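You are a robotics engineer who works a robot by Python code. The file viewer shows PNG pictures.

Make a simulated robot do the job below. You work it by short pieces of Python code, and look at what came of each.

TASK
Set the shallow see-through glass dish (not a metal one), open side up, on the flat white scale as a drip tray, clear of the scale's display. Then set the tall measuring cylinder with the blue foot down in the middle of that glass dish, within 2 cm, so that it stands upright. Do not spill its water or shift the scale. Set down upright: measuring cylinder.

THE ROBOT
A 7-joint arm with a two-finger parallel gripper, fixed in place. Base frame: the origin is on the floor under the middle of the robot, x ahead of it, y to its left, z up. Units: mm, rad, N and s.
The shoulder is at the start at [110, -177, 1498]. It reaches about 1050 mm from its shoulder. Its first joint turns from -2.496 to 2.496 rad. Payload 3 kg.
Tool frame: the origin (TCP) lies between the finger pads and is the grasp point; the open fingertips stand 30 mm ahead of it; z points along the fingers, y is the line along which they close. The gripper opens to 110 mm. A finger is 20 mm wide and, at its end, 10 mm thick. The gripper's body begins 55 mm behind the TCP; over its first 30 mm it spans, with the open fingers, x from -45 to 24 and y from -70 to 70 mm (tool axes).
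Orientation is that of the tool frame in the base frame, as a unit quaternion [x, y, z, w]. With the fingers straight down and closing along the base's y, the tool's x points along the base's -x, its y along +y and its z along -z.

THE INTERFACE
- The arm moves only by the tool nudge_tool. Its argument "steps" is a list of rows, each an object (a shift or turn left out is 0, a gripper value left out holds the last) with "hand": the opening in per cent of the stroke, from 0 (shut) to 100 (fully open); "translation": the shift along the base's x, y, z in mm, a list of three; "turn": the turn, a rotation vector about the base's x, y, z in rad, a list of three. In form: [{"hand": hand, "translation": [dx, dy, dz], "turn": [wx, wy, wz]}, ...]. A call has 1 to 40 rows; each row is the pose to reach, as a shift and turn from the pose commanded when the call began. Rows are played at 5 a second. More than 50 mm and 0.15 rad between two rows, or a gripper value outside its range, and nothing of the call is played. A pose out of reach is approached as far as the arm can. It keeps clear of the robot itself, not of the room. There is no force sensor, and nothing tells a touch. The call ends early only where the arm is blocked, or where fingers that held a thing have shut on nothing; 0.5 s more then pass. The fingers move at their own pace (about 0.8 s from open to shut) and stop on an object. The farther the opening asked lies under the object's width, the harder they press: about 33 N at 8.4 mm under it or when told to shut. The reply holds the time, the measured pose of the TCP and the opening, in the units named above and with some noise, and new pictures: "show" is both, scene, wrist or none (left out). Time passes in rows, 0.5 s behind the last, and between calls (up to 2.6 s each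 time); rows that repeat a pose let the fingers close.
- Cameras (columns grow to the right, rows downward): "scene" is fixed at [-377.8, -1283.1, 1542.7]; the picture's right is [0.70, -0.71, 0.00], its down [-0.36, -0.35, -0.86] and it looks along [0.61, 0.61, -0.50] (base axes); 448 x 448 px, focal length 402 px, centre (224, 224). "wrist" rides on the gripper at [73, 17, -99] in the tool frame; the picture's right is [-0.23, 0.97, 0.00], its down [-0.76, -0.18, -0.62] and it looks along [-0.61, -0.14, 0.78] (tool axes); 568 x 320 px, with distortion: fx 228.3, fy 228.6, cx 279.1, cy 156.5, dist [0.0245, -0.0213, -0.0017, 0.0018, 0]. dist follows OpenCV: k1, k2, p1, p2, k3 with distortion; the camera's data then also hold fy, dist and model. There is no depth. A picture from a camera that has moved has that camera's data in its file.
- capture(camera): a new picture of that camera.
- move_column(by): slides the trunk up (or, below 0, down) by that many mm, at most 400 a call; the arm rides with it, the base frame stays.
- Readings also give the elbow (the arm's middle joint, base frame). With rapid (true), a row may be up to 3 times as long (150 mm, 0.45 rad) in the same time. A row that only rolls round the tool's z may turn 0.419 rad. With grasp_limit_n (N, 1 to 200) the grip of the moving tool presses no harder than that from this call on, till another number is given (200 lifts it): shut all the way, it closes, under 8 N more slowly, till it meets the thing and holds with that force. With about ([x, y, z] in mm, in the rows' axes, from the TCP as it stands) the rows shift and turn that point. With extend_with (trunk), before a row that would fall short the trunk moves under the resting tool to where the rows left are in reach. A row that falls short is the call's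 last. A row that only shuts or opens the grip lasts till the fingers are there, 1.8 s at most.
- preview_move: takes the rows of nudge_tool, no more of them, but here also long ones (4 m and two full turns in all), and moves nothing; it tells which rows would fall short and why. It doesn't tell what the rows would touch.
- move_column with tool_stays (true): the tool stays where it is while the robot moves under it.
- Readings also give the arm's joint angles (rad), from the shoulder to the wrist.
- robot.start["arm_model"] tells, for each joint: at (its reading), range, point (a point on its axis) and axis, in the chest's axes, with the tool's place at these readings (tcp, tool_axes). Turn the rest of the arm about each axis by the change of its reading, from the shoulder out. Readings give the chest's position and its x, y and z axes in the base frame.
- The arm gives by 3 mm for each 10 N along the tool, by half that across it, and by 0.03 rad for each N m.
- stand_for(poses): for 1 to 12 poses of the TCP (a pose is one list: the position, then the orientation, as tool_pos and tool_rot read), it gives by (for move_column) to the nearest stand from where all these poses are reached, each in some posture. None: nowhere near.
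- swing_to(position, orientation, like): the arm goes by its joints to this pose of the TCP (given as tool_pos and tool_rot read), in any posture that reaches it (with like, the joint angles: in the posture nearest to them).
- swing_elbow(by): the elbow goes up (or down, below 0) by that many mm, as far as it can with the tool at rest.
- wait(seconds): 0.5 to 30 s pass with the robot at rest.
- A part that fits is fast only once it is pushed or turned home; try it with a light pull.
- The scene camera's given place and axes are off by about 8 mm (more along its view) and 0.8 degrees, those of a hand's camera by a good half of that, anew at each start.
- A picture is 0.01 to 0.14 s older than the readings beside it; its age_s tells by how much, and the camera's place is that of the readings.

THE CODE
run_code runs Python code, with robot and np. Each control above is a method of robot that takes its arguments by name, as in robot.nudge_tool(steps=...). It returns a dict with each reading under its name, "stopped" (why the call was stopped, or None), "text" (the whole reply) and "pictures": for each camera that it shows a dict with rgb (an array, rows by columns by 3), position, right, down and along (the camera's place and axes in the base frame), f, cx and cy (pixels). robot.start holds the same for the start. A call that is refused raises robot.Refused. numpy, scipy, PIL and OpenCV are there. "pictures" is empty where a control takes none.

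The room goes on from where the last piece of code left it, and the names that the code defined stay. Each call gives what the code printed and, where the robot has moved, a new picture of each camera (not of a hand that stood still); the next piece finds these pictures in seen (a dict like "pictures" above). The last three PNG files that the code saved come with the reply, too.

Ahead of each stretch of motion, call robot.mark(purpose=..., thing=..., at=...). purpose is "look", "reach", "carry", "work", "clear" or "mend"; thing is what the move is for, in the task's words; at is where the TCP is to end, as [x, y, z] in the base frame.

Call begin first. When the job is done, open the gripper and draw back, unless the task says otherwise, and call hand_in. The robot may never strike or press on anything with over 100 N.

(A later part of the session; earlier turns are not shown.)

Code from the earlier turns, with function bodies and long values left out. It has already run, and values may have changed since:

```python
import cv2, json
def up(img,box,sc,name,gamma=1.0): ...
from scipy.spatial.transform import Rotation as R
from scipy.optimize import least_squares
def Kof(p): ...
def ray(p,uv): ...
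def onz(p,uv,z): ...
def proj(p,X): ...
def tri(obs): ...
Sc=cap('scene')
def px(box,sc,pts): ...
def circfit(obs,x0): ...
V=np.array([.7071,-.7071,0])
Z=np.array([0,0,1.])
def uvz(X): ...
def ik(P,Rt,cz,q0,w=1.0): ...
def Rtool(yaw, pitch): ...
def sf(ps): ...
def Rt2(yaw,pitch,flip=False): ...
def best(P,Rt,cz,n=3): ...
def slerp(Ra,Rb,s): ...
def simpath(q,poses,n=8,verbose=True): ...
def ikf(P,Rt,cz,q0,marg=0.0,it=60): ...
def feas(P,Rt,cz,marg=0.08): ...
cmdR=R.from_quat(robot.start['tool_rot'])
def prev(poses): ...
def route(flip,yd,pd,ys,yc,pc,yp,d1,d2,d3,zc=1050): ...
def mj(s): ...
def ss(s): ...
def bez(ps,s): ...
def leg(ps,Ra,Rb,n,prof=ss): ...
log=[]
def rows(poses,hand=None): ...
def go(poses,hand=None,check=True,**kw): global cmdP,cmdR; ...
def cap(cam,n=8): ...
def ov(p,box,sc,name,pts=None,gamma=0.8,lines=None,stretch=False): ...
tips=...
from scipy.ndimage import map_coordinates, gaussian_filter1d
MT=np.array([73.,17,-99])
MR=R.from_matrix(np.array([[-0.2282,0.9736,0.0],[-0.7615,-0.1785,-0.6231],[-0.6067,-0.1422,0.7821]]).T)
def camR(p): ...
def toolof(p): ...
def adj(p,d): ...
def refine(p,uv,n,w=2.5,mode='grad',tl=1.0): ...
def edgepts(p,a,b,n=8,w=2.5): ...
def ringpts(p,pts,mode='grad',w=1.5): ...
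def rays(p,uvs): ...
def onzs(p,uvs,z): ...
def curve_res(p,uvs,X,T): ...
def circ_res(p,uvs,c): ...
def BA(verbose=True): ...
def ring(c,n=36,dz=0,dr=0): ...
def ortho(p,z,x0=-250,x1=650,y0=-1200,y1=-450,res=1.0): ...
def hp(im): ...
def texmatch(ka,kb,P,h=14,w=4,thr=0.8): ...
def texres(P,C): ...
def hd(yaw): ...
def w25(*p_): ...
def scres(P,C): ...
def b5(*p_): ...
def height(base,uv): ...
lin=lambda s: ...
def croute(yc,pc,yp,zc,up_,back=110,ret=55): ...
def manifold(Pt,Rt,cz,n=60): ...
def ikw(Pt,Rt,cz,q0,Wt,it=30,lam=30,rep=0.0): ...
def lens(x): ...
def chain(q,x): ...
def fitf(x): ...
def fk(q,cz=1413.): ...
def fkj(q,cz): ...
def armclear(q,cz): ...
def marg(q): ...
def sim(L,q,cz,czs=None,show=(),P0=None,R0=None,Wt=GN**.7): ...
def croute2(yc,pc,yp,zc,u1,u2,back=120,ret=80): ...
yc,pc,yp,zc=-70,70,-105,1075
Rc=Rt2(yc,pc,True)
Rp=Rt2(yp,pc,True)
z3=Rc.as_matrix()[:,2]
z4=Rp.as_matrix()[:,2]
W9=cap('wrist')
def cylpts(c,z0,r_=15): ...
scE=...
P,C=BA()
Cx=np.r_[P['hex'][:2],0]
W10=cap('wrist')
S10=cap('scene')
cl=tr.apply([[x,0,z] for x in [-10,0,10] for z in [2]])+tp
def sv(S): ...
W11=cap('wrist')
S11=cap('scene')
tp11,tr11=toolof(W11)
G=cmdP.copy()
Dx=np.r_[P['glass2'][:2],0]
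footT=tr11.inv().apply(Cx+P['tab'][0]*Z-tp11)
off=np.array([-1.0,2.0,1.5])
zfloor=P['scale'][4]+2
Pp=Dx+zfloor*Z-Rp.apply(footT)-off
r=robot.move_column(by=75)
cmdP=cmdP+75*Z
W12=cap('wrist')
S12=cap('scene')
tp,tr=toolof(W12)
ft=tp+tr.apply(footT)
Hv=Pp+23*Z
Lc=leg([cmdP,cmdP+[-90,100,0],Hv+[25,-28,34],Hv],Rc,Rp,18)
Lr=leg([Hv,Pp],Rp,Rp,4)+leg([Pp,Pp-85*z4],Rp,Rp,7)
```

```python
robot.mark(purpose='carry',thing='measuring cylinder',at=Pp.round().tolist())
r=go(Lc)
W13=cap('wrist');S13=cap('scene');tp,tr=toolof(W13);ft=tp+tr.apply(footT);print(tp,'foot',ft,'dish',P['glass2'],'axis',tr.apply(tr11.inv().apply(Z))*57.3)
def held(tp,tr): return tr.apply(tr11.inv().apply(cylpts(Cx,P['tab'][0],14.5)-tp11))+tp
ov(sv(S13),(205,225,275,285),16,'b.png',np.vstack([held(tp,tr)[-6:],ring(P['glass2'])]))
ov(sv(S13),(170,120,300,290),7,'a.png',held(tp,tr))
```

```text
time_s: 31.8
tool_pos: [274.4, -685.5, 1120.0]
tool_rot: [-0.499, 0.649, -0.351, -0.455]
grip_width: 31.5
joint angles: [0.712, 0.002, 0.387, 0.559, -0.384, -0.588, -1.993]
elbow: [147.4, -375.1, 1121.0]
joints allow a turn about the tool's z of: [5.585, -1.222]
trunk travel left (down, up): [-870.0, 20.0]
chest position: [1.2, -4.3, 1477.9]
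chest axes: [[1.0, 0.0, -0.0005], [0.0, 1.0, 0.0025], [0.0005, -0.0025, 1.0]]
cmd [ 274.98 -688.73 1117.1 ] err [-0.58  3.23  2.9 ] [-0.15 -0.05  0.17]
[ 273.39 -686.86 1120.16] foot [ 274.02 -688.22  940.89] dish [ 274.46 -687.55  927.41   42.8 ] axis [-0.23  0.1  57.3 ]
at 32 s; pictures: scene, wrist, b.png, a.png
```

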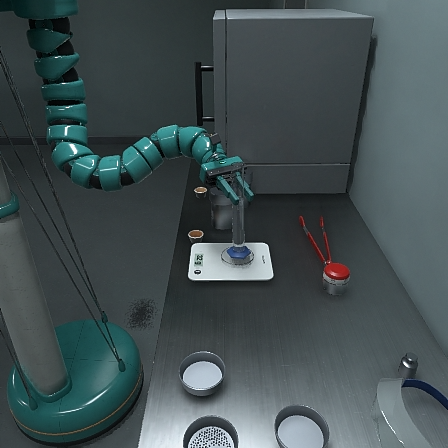

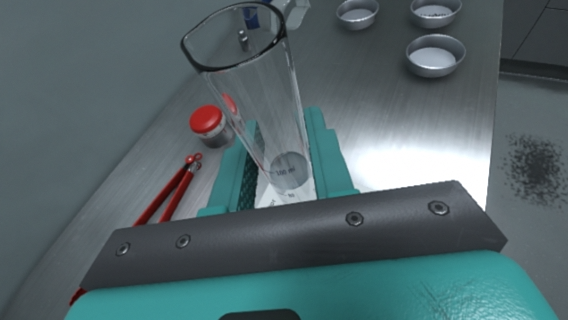

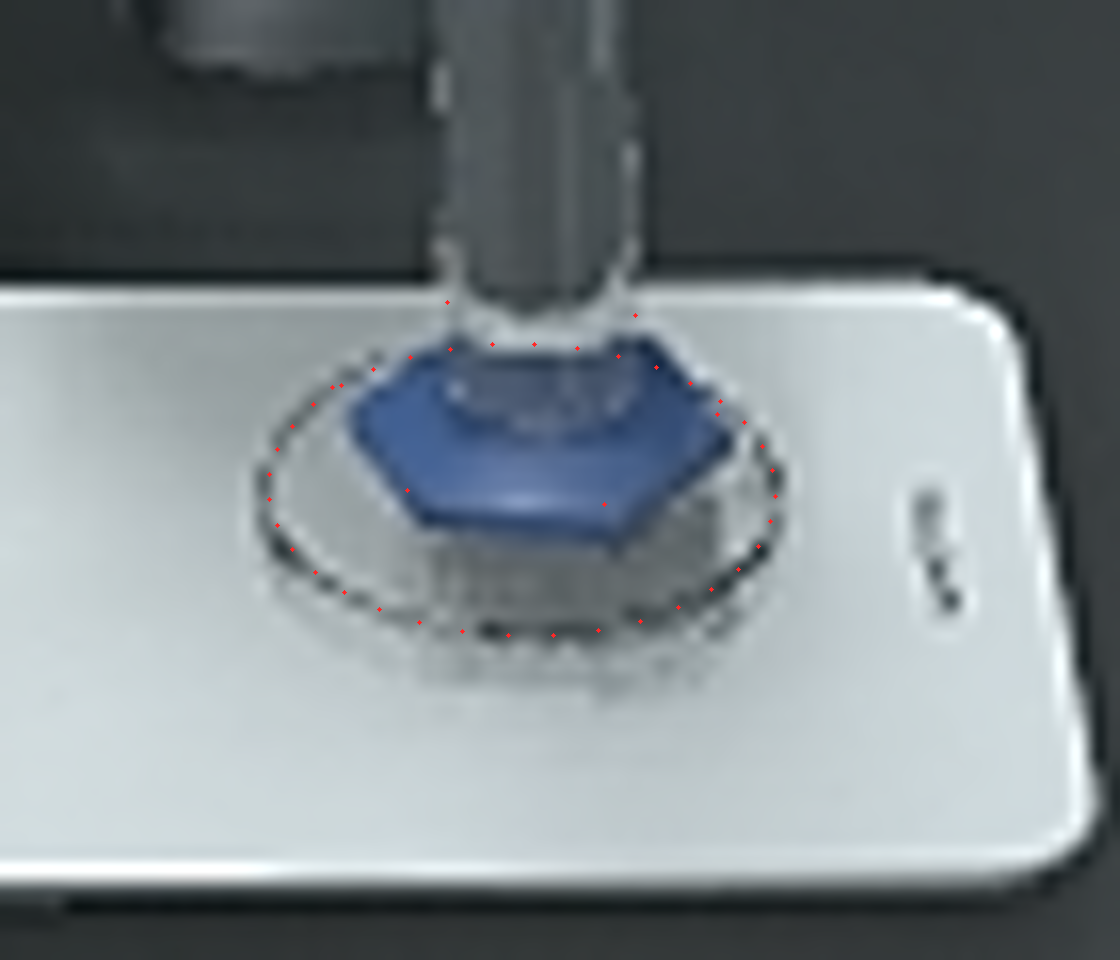

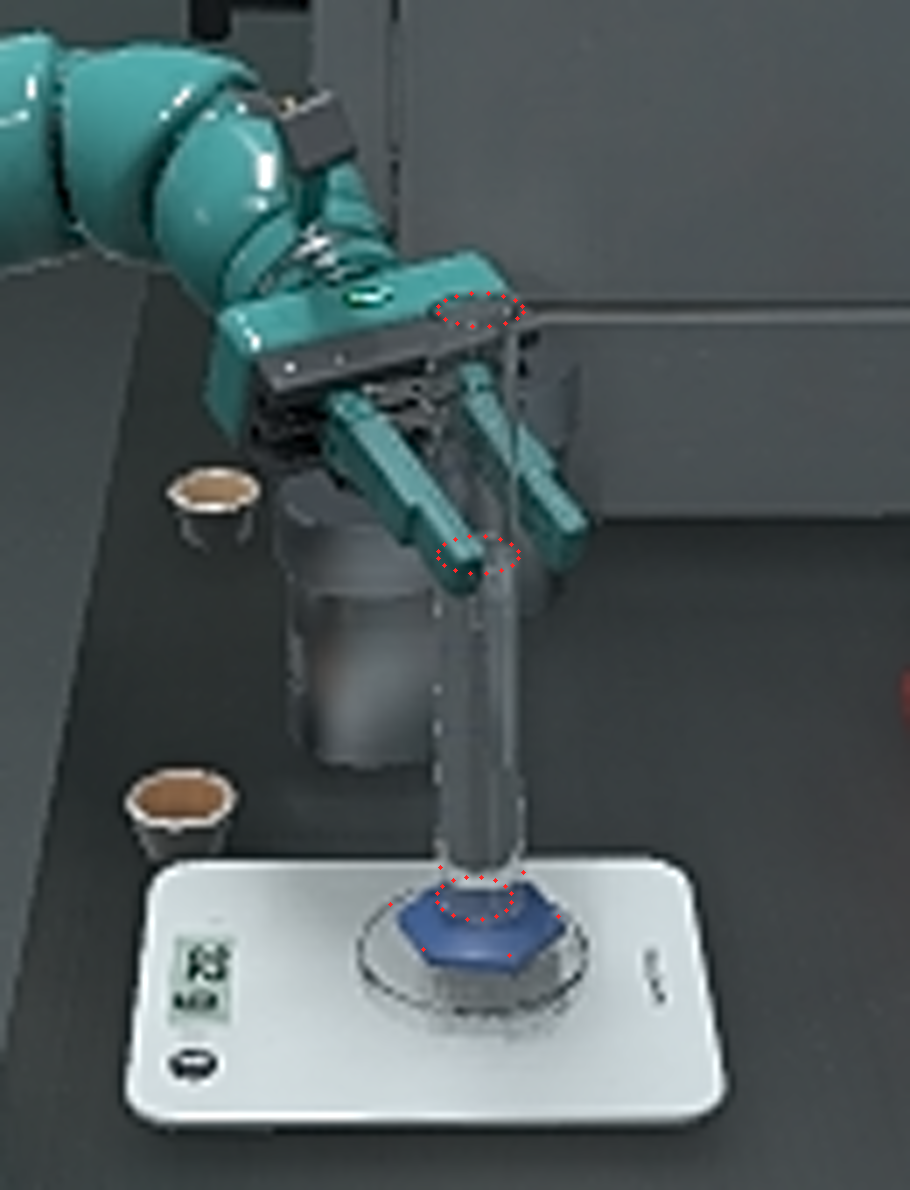

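```python
W13b=cap('wrist');S13b=cap('scene')
def toolcam(W):
    q=dict(W);M=MR.as_matrix();q['position']=MT.copy();q['right'],q['down'],q['along']=M.T;return adj(q,P['dW'])
axT=tr11.inv().apply(Z)
def onplane(p,uvs,h):
    v=rays(p,uvs);o=p['position'];return o+v*(((footT+h*axT-o)@axT)/(v@axT))[:,None]
def oncyl(p,uv,r_=15.5):
    v=rays(p,[uv])[0];o=p['position']-footT;vp=v-(v@axT)*axT;op=o-(o@axT)*axT
    t_=min(np.roots([vp@vp,2*op@vp,op@op-r_**2]).real);return p['position']+t_*v
T12=toolcam(W12)
rim0=px((170,0),5,[(235,48),(310,14),(110,143),(68,192),(100,255),(200,302),(290,287),(370,262),(440,233),(520,180),(560,100),(540,35)])
rim0=ringpts(W12,rim0,'dark',2);RX=onplane(T12,rim0,252)
def shift(A,B,uv,h=7,w=9):
    a=A['rgb'].mean(2).astype(np.float32);b=B['rgb'].mean(2).astype(np.float32)
    a=a-cv2.GaussianBlur(a,(0,0),3);b=b-cv2.GaussianBlur(b,(0,0),3)
    ta=cv2.resize(cv2.getRectSubPix(a,(2*h+1,h+2),tuple(map(float,uv))),None,fx=8,fy=8,interpolation=cv2.INTER_CUBIC)
    tb=cv2.resize(cv2.getRectSubPix(b,(2*h+1+2*w,h+2+2*w),tuple(map(float,uv))),None,fx=8,fy=8,interpolation=cv2.INTER_CUBIC)
    m=cv2.matchTemplate(tb,ta,cv2.TM_CCOEFF_NORMED);j,i=np.unravel_index(m.argmax(),m.shape);return np.array([i/8-w,j/8-w]),m.max()
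ut=px((170,0),5,(578,852));TX=oncyl(T12,ut)
def inhand(W):
    d,sc=shift(W12,W,ut,9,4);Gm=W['rgb'].mean(2).astype(np.float32);Gm=cv2.GaussianBlur(Gm,(0,0),.7)/cv2.GaussianBlur(Gm,(0,0),5)
    best_=[]
    for th in np.arange(-4,4.01,.1):
        Ry=R.from_rotvec([0,np.radians(th),0])
        for tx in np.arange(-1.5,1.51,.25):
            for tz in np.arange(-1.5,1.51,.25):
                u=proj(T12,Ry.apply(np.vstack([RX,TX]))+[tx,0,tz])
                c=map_coordinates(Gm,[u[:-1,1],u[:-1,0]],order=1,mode='nearest').mean()+0.05*np.sum((u[-1]-ut-d)**2)
                best_.append((c,th,tx,tz))
    best_.sort();print('text shift',d,sc);print(np.array(best_[:5]));return best_[0][1:]
th,tx,tz=inhand(W13b);Ry=R.from_rotvec([0,np.radians(th),0]);tt=np.array([tx,0,tz])
tp,tr=toolof(W13b)
footT2=Ry.apply(footT)+tt;axT2=Ry.apply(axT);print('foot',tp+tr.apply(footT2),'axis deg',tr.apply(axT2)*57.3)
def held(tp,tr): return tr.apply(Ry.apply(tr11.inv().apply(cylpts(Cx,P['tab'][0],15)-tp11))+tt)+tp
ov(toolcam(W13b),(170,0,400,230),5,'a.png',Ry.apply(np.vstack([RX,TX]))+tt)
ov(sv(S13b),(205,225,275,285),16,'b.png',np.vstack([held(tp,tr)[-6:]]))
```

```text
text shift [0.   1.12] 0.9150645
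[[ 0.65  2.3   0.    0.  ]
 [ 0.65  2.2   0.   -0.25]
 [ 0.65  2.3   0.   -0.25]
 [ 0.66  2.4   0.    0.25]
 [ 0.66  2.4   0.    0.  ]]
foot [ 272.19 -695.17  941.09] axis deg [ 0.36  2.32 57.25]
at 32 s; pictures: a.png, b.png
```

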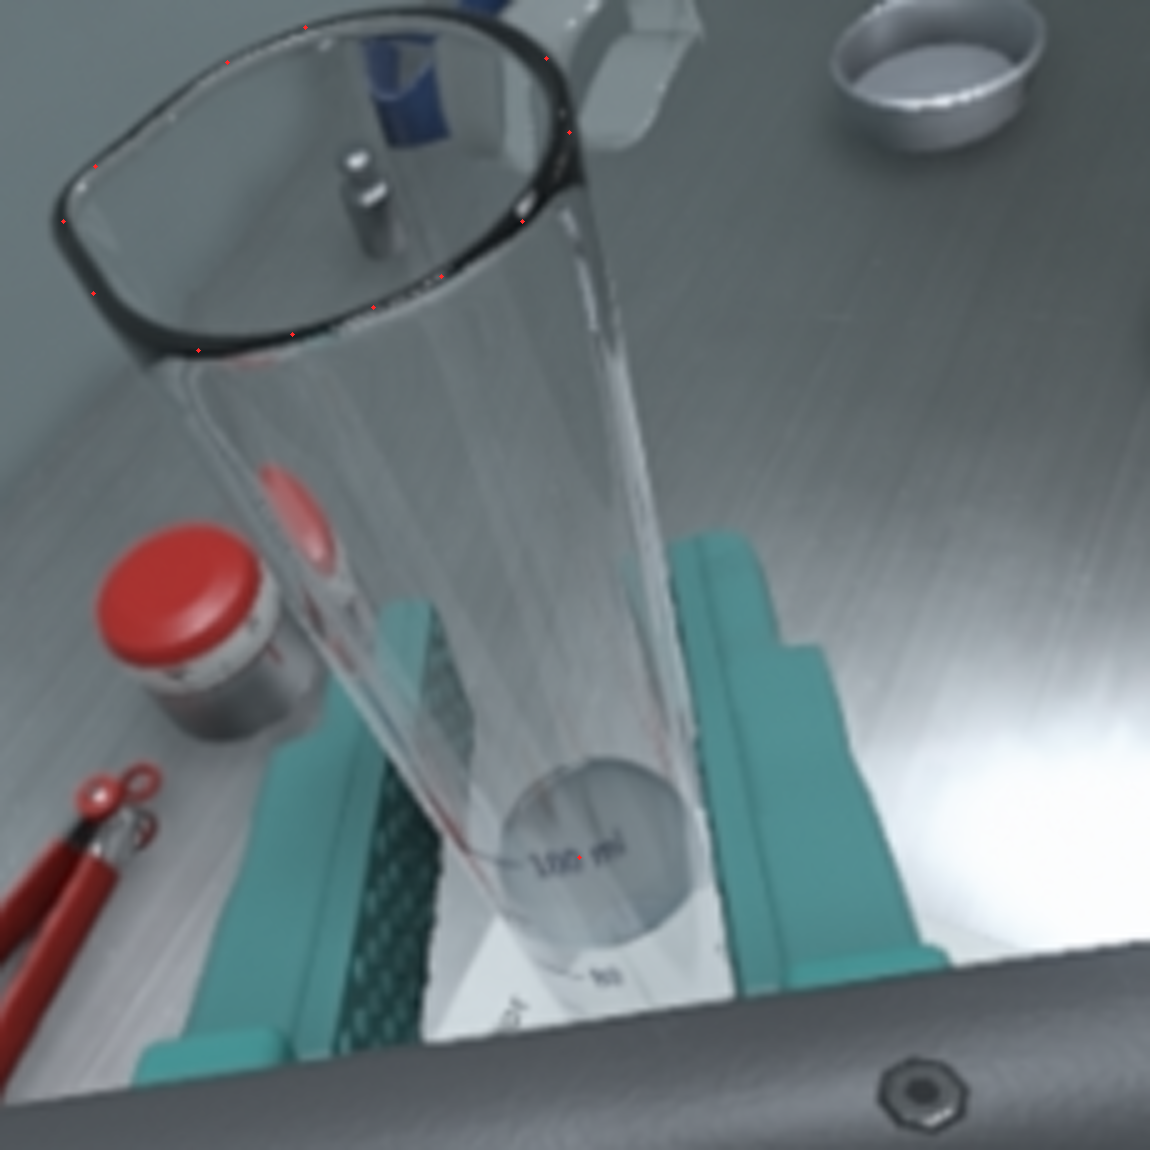

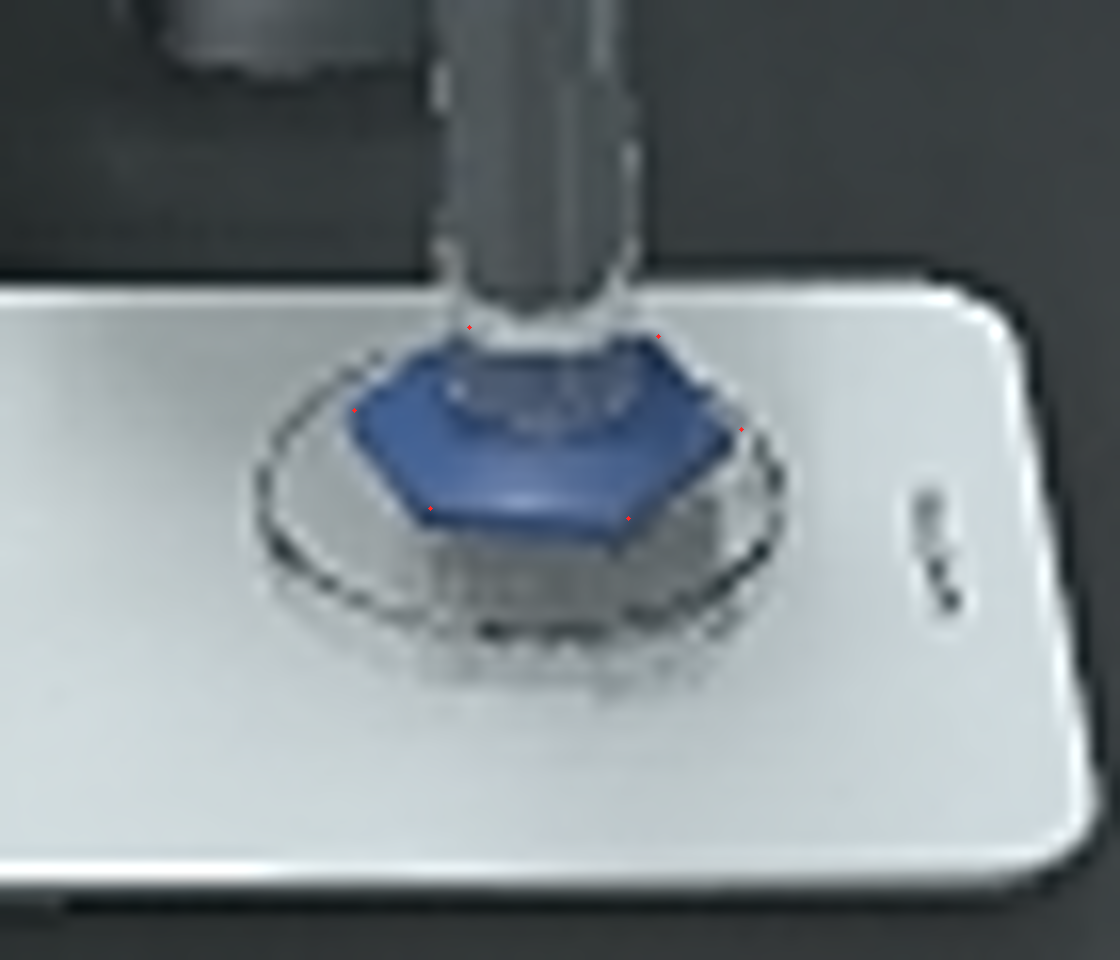

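```python
aw=tr.apply(axT2);fix=R.from_rotvec(np.cross(aw,Z));Rp2=fix*cmdR
fw=tp+(fix*tr).apply(footT2);print('foot after turn',fw)
Pp=np.r_[cmdP[:2]+Dx[:2]-fw[:2],1093.7];print(Pp)
n=8;L=[]
for s_ in np.linspace(0,1,n+1)[1:]:
    k=ss(min(1,s_/0.625));L.append((np.r_[cmdP[:2]+(Pp-cmdP)[:2]*k,cmdP[2]+(Pp-cmdP)[2]*ss(s_)],slerp(cmdR,Rp2,k)))
robot.mark(purpose='carry',thing='measuring cylinder',at=Pp.round().tolist())
r=go(L)
W14=cap('wrist');S14=cap('scene');tp,tr=toolof(W14)
th,tx,tz=inhand(W14);Ry=R.from_rotvec([0,np.radians(th),0]);tt=np.array([tx,0,tz])
footT2=Ry.apply(footT)+tt;axT2=Ry.apply(axT);print('foot',tp+tr.apply(footT2),'axis deg',tr.apply(axT2)*57.3)
ov(sv(S14),(182,225,277,287),13,'b.png',np.vstack([held(tp,tr)[-6:],ring(P['glass2'])]))
df=np.abs(S14['rgb']*Sc['rgb'][300:,150:].mean()/S14['rgb'][300:,150:].mean()-Sc['rgb'])
up(df*4,(150,140,448,448),3,'a.png')
```

```text
foot after turn [ 273.31 -687.92  940.89]
[ 276.13 -688.35 1093.7 ]
time_s: 33.7
tool_pos: [276.3, -686.0, 1099.0]
tool_rot: [-0.506, 0.656, -0.34, -0.445]
grip_width: 31.5
joint angles: [0.695, 0.0, 0.375, 0.546, -0.379, -0.581, -1.979]
elbow: [149.7, -370.7, 1115.6]
joints allow a turn about the tool's z of: [5.585, -1.396]
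trunk travel left (down, up): [-870.0, 20.0]
chest position: [1.0, -2.1, 1477.6]
chest axes: [[1.0, 0.0, -0.0002], [0.0, 1.0, 0.0018], [0.0002, -0.0018, 1.0]]
cmd [ 276.13 -688.35 1093.7 ] err [0.17 2.35 5.3 ] [-0.43  0.1   0.12]
text shift [-0.12  1.  ] 0.79234177
[[ 0.67  2.3   0.    0.  ]
 [ 0.68  2.6   0.25  0.  ]
 [ 0.68  2.4   0.    0.25]
 [ 0.68  2.2   0.   -0.25]
 [ 0.68  2.3   0.   -0.25]]
foot [ 274.08 -686.98  918.98] axis deg [ 0.25  0.21 57.3 ]
at 34 s; pictures: scene, wrist, b.png, a.png
```

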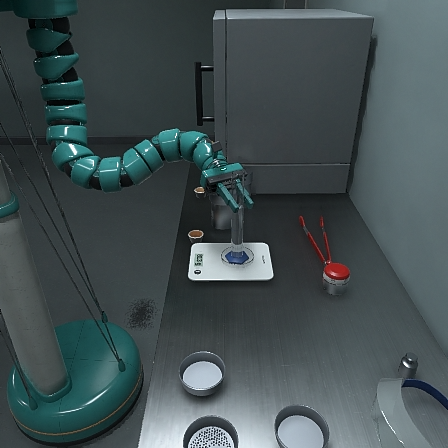

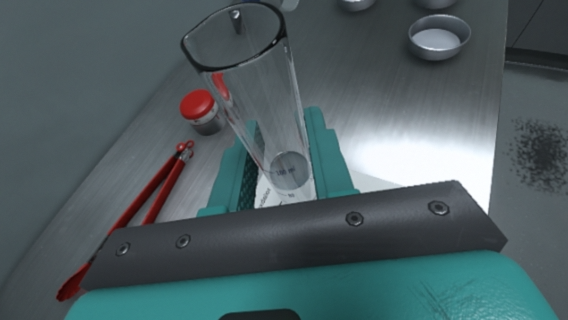

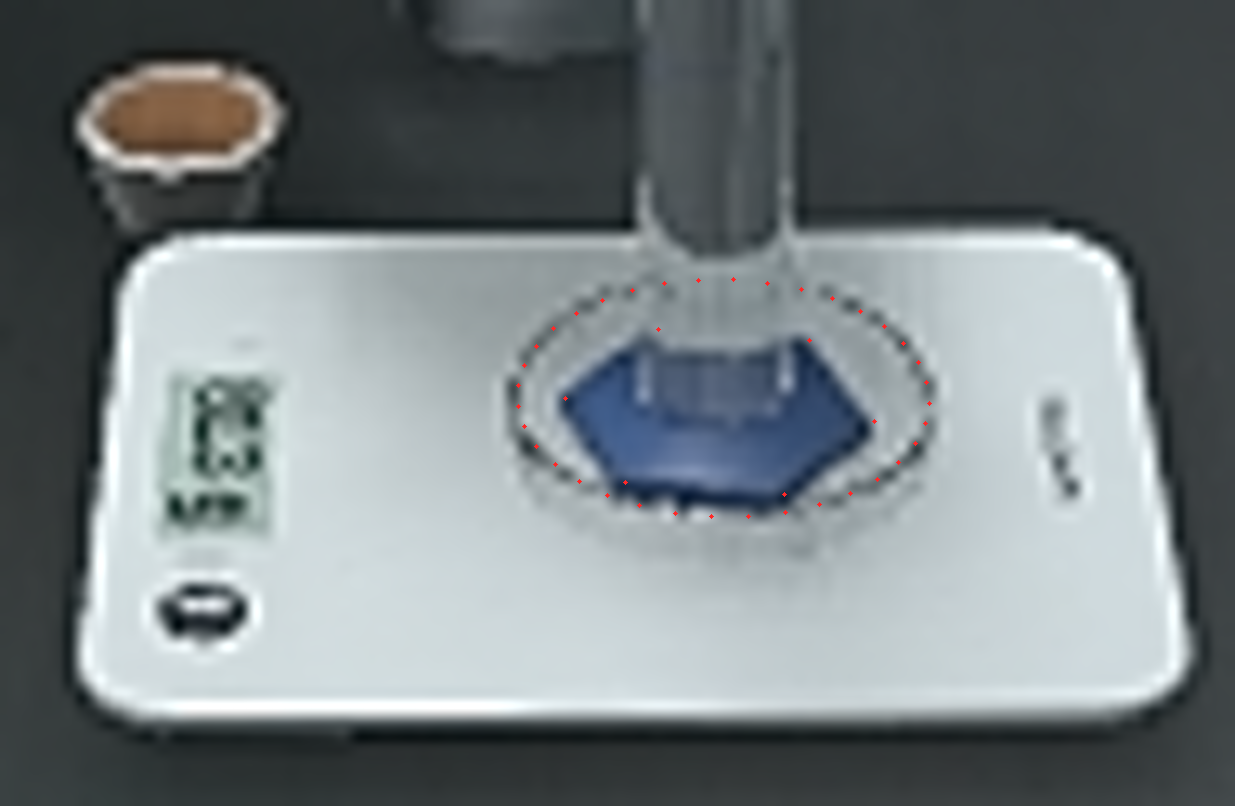

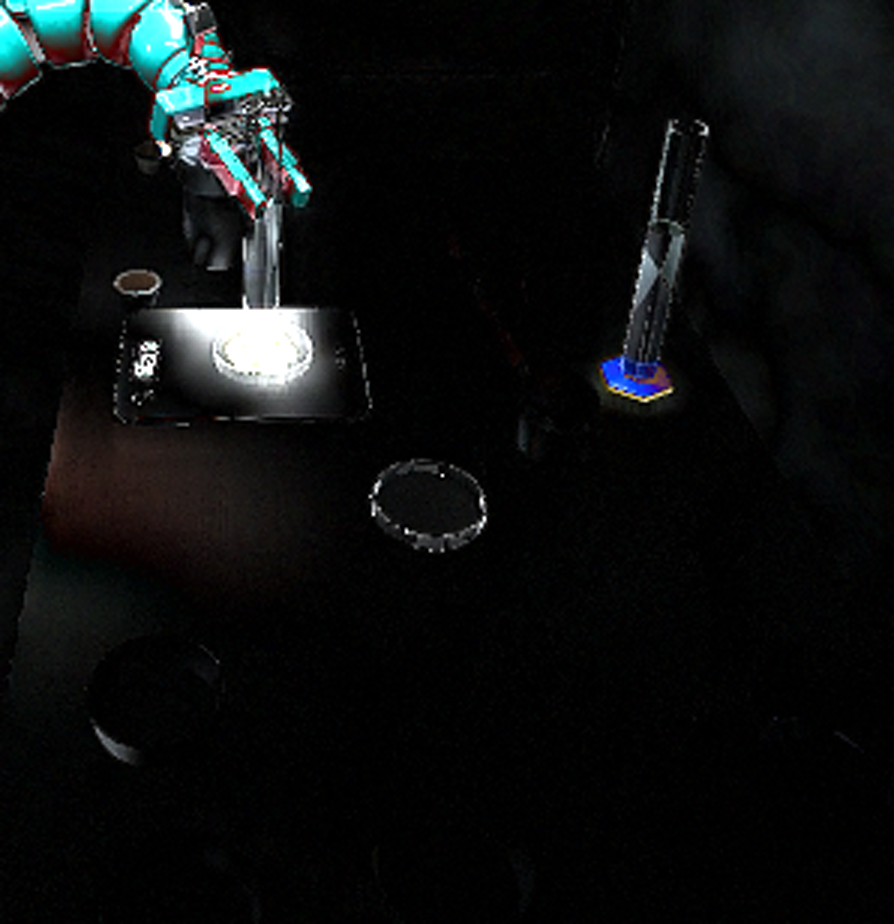

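```python
z5=cmdR.as_matrix()[:,2];qn=np.array(r['joint angles'])
for ret in [115,100,85]:
    End=cmdP-ret*z5;Lr=leg([cmdP,End],cmdR,cmdR,8);pv=prev(Lr)['text'];print(ret,pv);sim(Lr,qn,1478,None,(7,))
    if 'every row' in pv:break
robot.mark(purpose='clear',thing='measuring cylinder',at=End.round().tolist())
r=go([(cmdP,cmdR)],75,check=False)
if r['grip_width']>70:
    r=go(Lr,100)
W15=cap('wrist');S15=cap('scene')
ov(adj(W15,P['dW']),(170,0,400,230),5,'a.png')
ov(sv(S15),(170,130,300,290),7,'b.png')
```

```text
115 every row is in reach
     7 [ 0.52 -0.03  0.29  0.63 -0.69 -0.69 -2.15] [ 190. -315. 1108.] [ 95.   180.     0.01   0.04  -0.03]
     min clear [ 94. 148.] err 0.1 maxstep 0.11 6
time_s: 34.8
tool_pos: [276.7, -685.6, 1094.7]
tool_rot: [-0.507, 0.656, -0.339, -0.444]
grip_width: 82.4
joint angles: [0.691, 0.0, 0.375, 0.545, -0.377, -0.581, -1.974]
elbow: [151.5, -371.3, 1114.7]
joints allow a turn about the tool's z of: [5.585, -1.396]
trunk travel left (down, up): [-870.0, 20.0]
chest position: [1.2, -4.0, 1477.6]
chest axes: [[1.0, 0.0, -0.0005], [0.0, 1.0, 0.0024], [0.0005, -0.0024, 1.0]]
cmd [ 276.13 -688.35 1093.7 ] err [0.57 2.75 1.  ] [-0.25  0.13  0.18]
time_s: 36.9
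tool_pos: [304.8, -583.3, 1140.2]
tool_rot: [-0.507, 0.657, -0.338, -0.444]
grip_width: 110.2
joint angles: [0.497, -0.028, 0.253, 0.623, -0.759, -0.679, -2.187]
elbow: [195.5, -309.5, 1102.6]
joints allow a turn about the tool's z of: [5.585, -0.698]
trunk travel left (down, up): [-870.0, 20.0]
chest position: [0.5, -4.1, 1478.4]
chest axes: [[1.0, 0.0, -0.0006], [0.0, 1.0, 0.002], [0.0006, -0.002, 1.0]]
cmd [ 303.84 -585.65 1137.4 ] err [0.96 2.35 2.8 ] [-0.14  0.13  0.08]
at 37 s; pictures: scene, wrist, a.png, b.png
```

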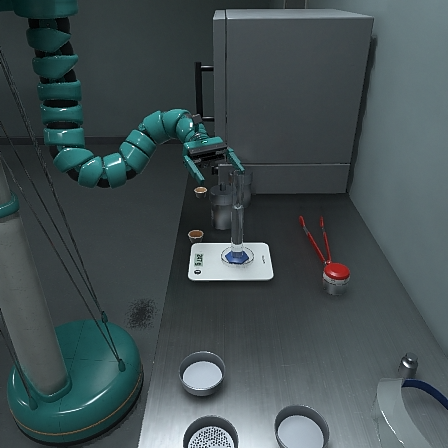

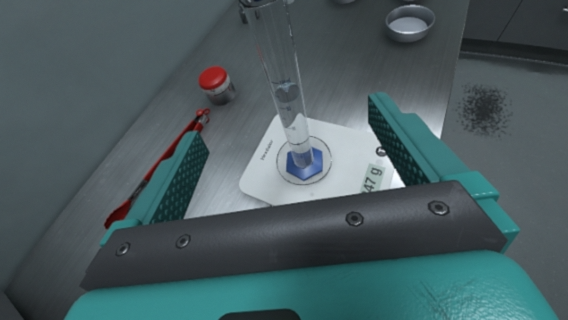

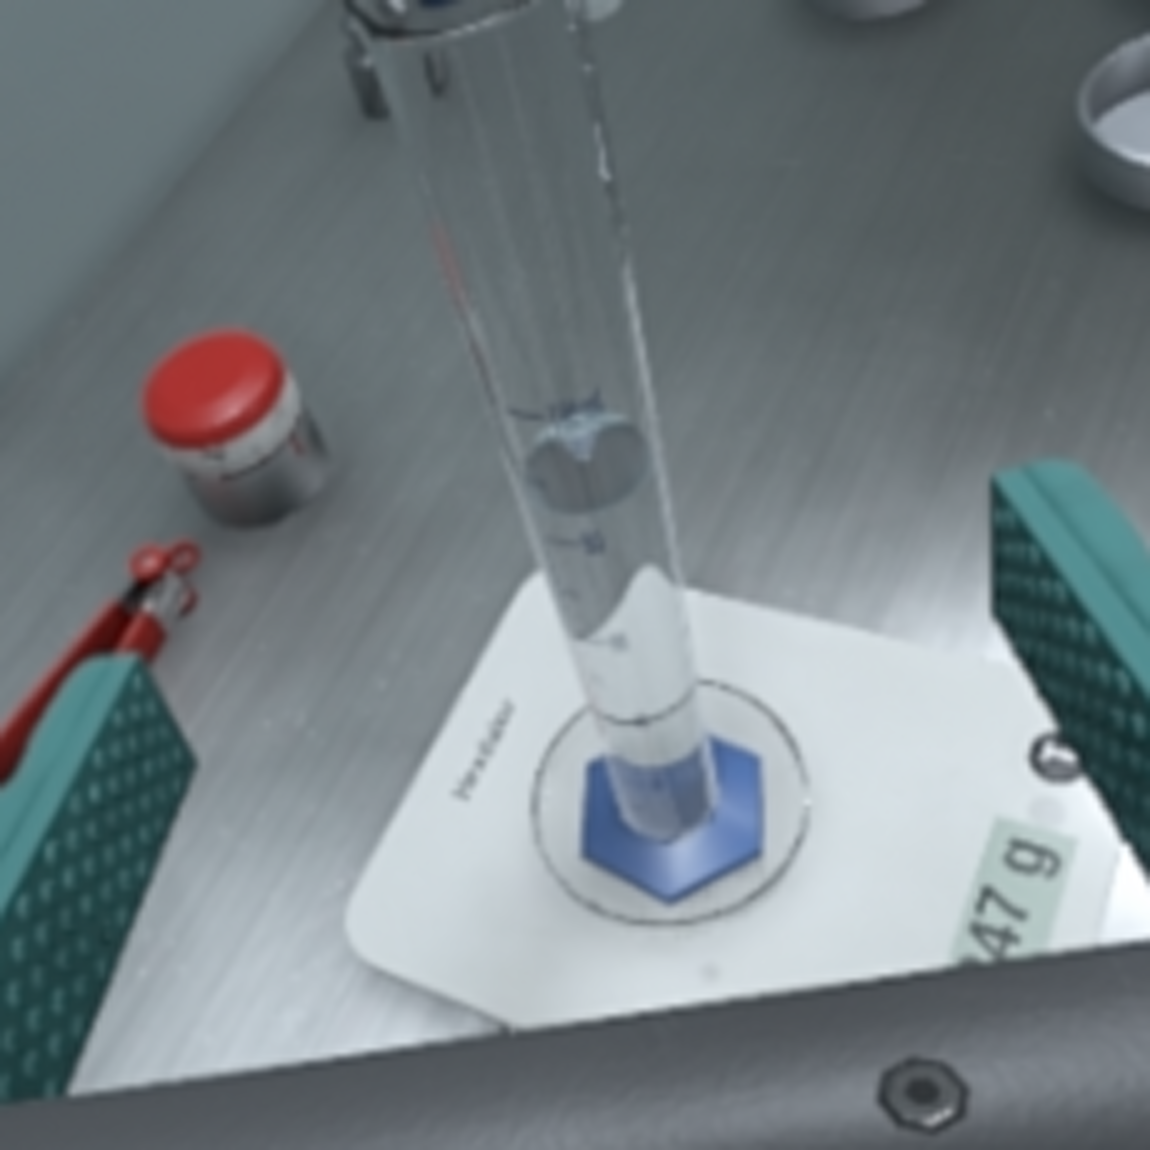

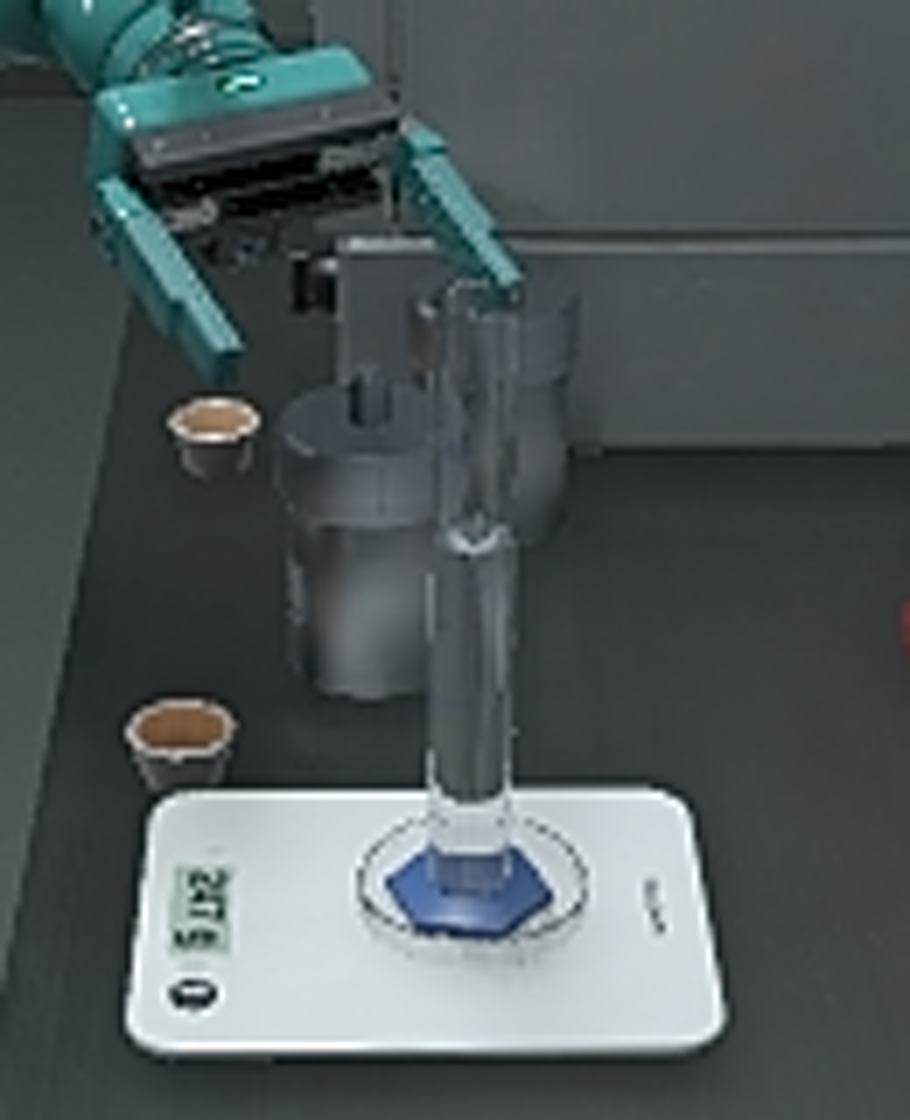

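```python
W16=cap('wrist');S16=cap('scene');A=adj(W16,P['dW'])
def cf_(X):
    return least_squares(lambda x:np.linalg.norm(X[:,:2]-x[:2],axis=1)-x[2],[274,-687,40]).x
fh=cf_(onzs(A,px((170,0),5,[(587,763),(582,853),(669,898),(763,848),(761,756)]),921))
dh=cf_(onzs(A,ringpts(W16,px((170,0),5,[(575,715),(533,800),(555,875),(610,915),(670,924),(750,897),(800,835),(790,735),(735,688)]),'dark'),927.4))
print('foot',fh,'dish',dh,'offset',np.linalg.norm(fh[:2]-dh[:2]))
print('gap to display',np.r_[dh[:2],0]@V-44.5-onz(A,px((170,0),5,(997,817)),914.3)@V)
for c,i,u in scE[:3]:
    print('scale edge shift px',(edgepts(S16,u[0],u[-1])-edgepts(Sc,u[0],u[-1]))[[0,1,2,7]].mean(0))
print('bottle shift px',shift(Sc,S16,(218,200),8,3),shift(Sc,S16,(200,191),7,3))
ov(A,(170,0,400,230),5,'a.png',cylpts(np.r_[fh[:2],0],916.5,14.5))
```

```text
foot [ 272.1  -688.74   32.92] dish [ 273.03 -688.86   43.5 ] offset 0.934803140713392
gap to display 49.98058978941992
scale edge shift px [0.1  0.01]
scale edge shift px [ 0.07 -0.01]
scale edge shift px [0. 0.]
bottle shift px (array([0., 0.]), np.float32(0.9606201)) (array([0., 0.]), np.float32(0.98784244))
at 37 s; pictures: a.png
```

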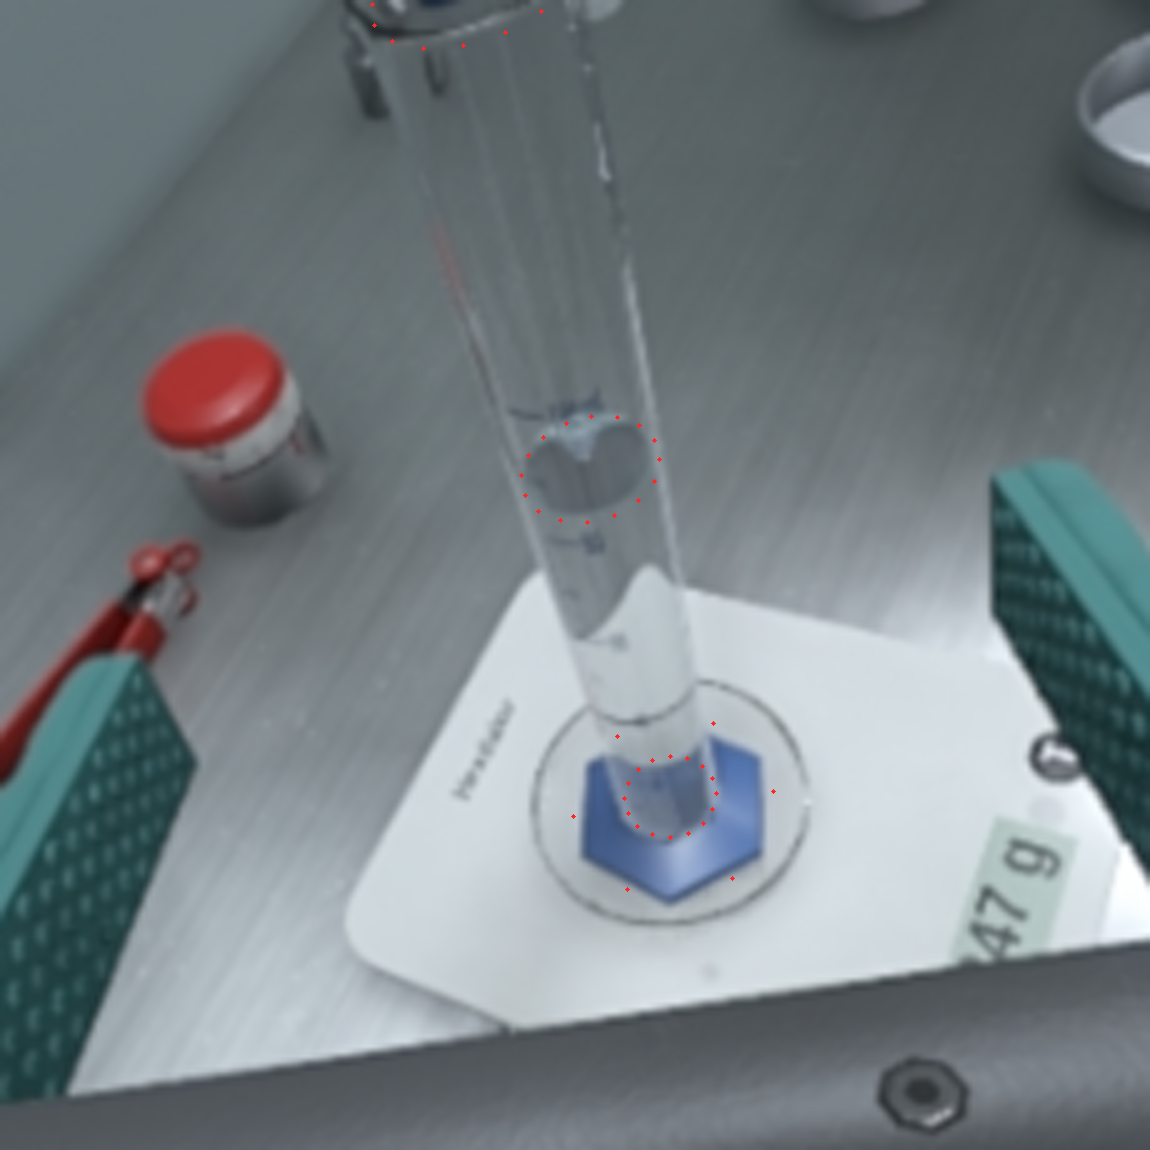

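Request:
hand_in()

```text
Handed in.
```

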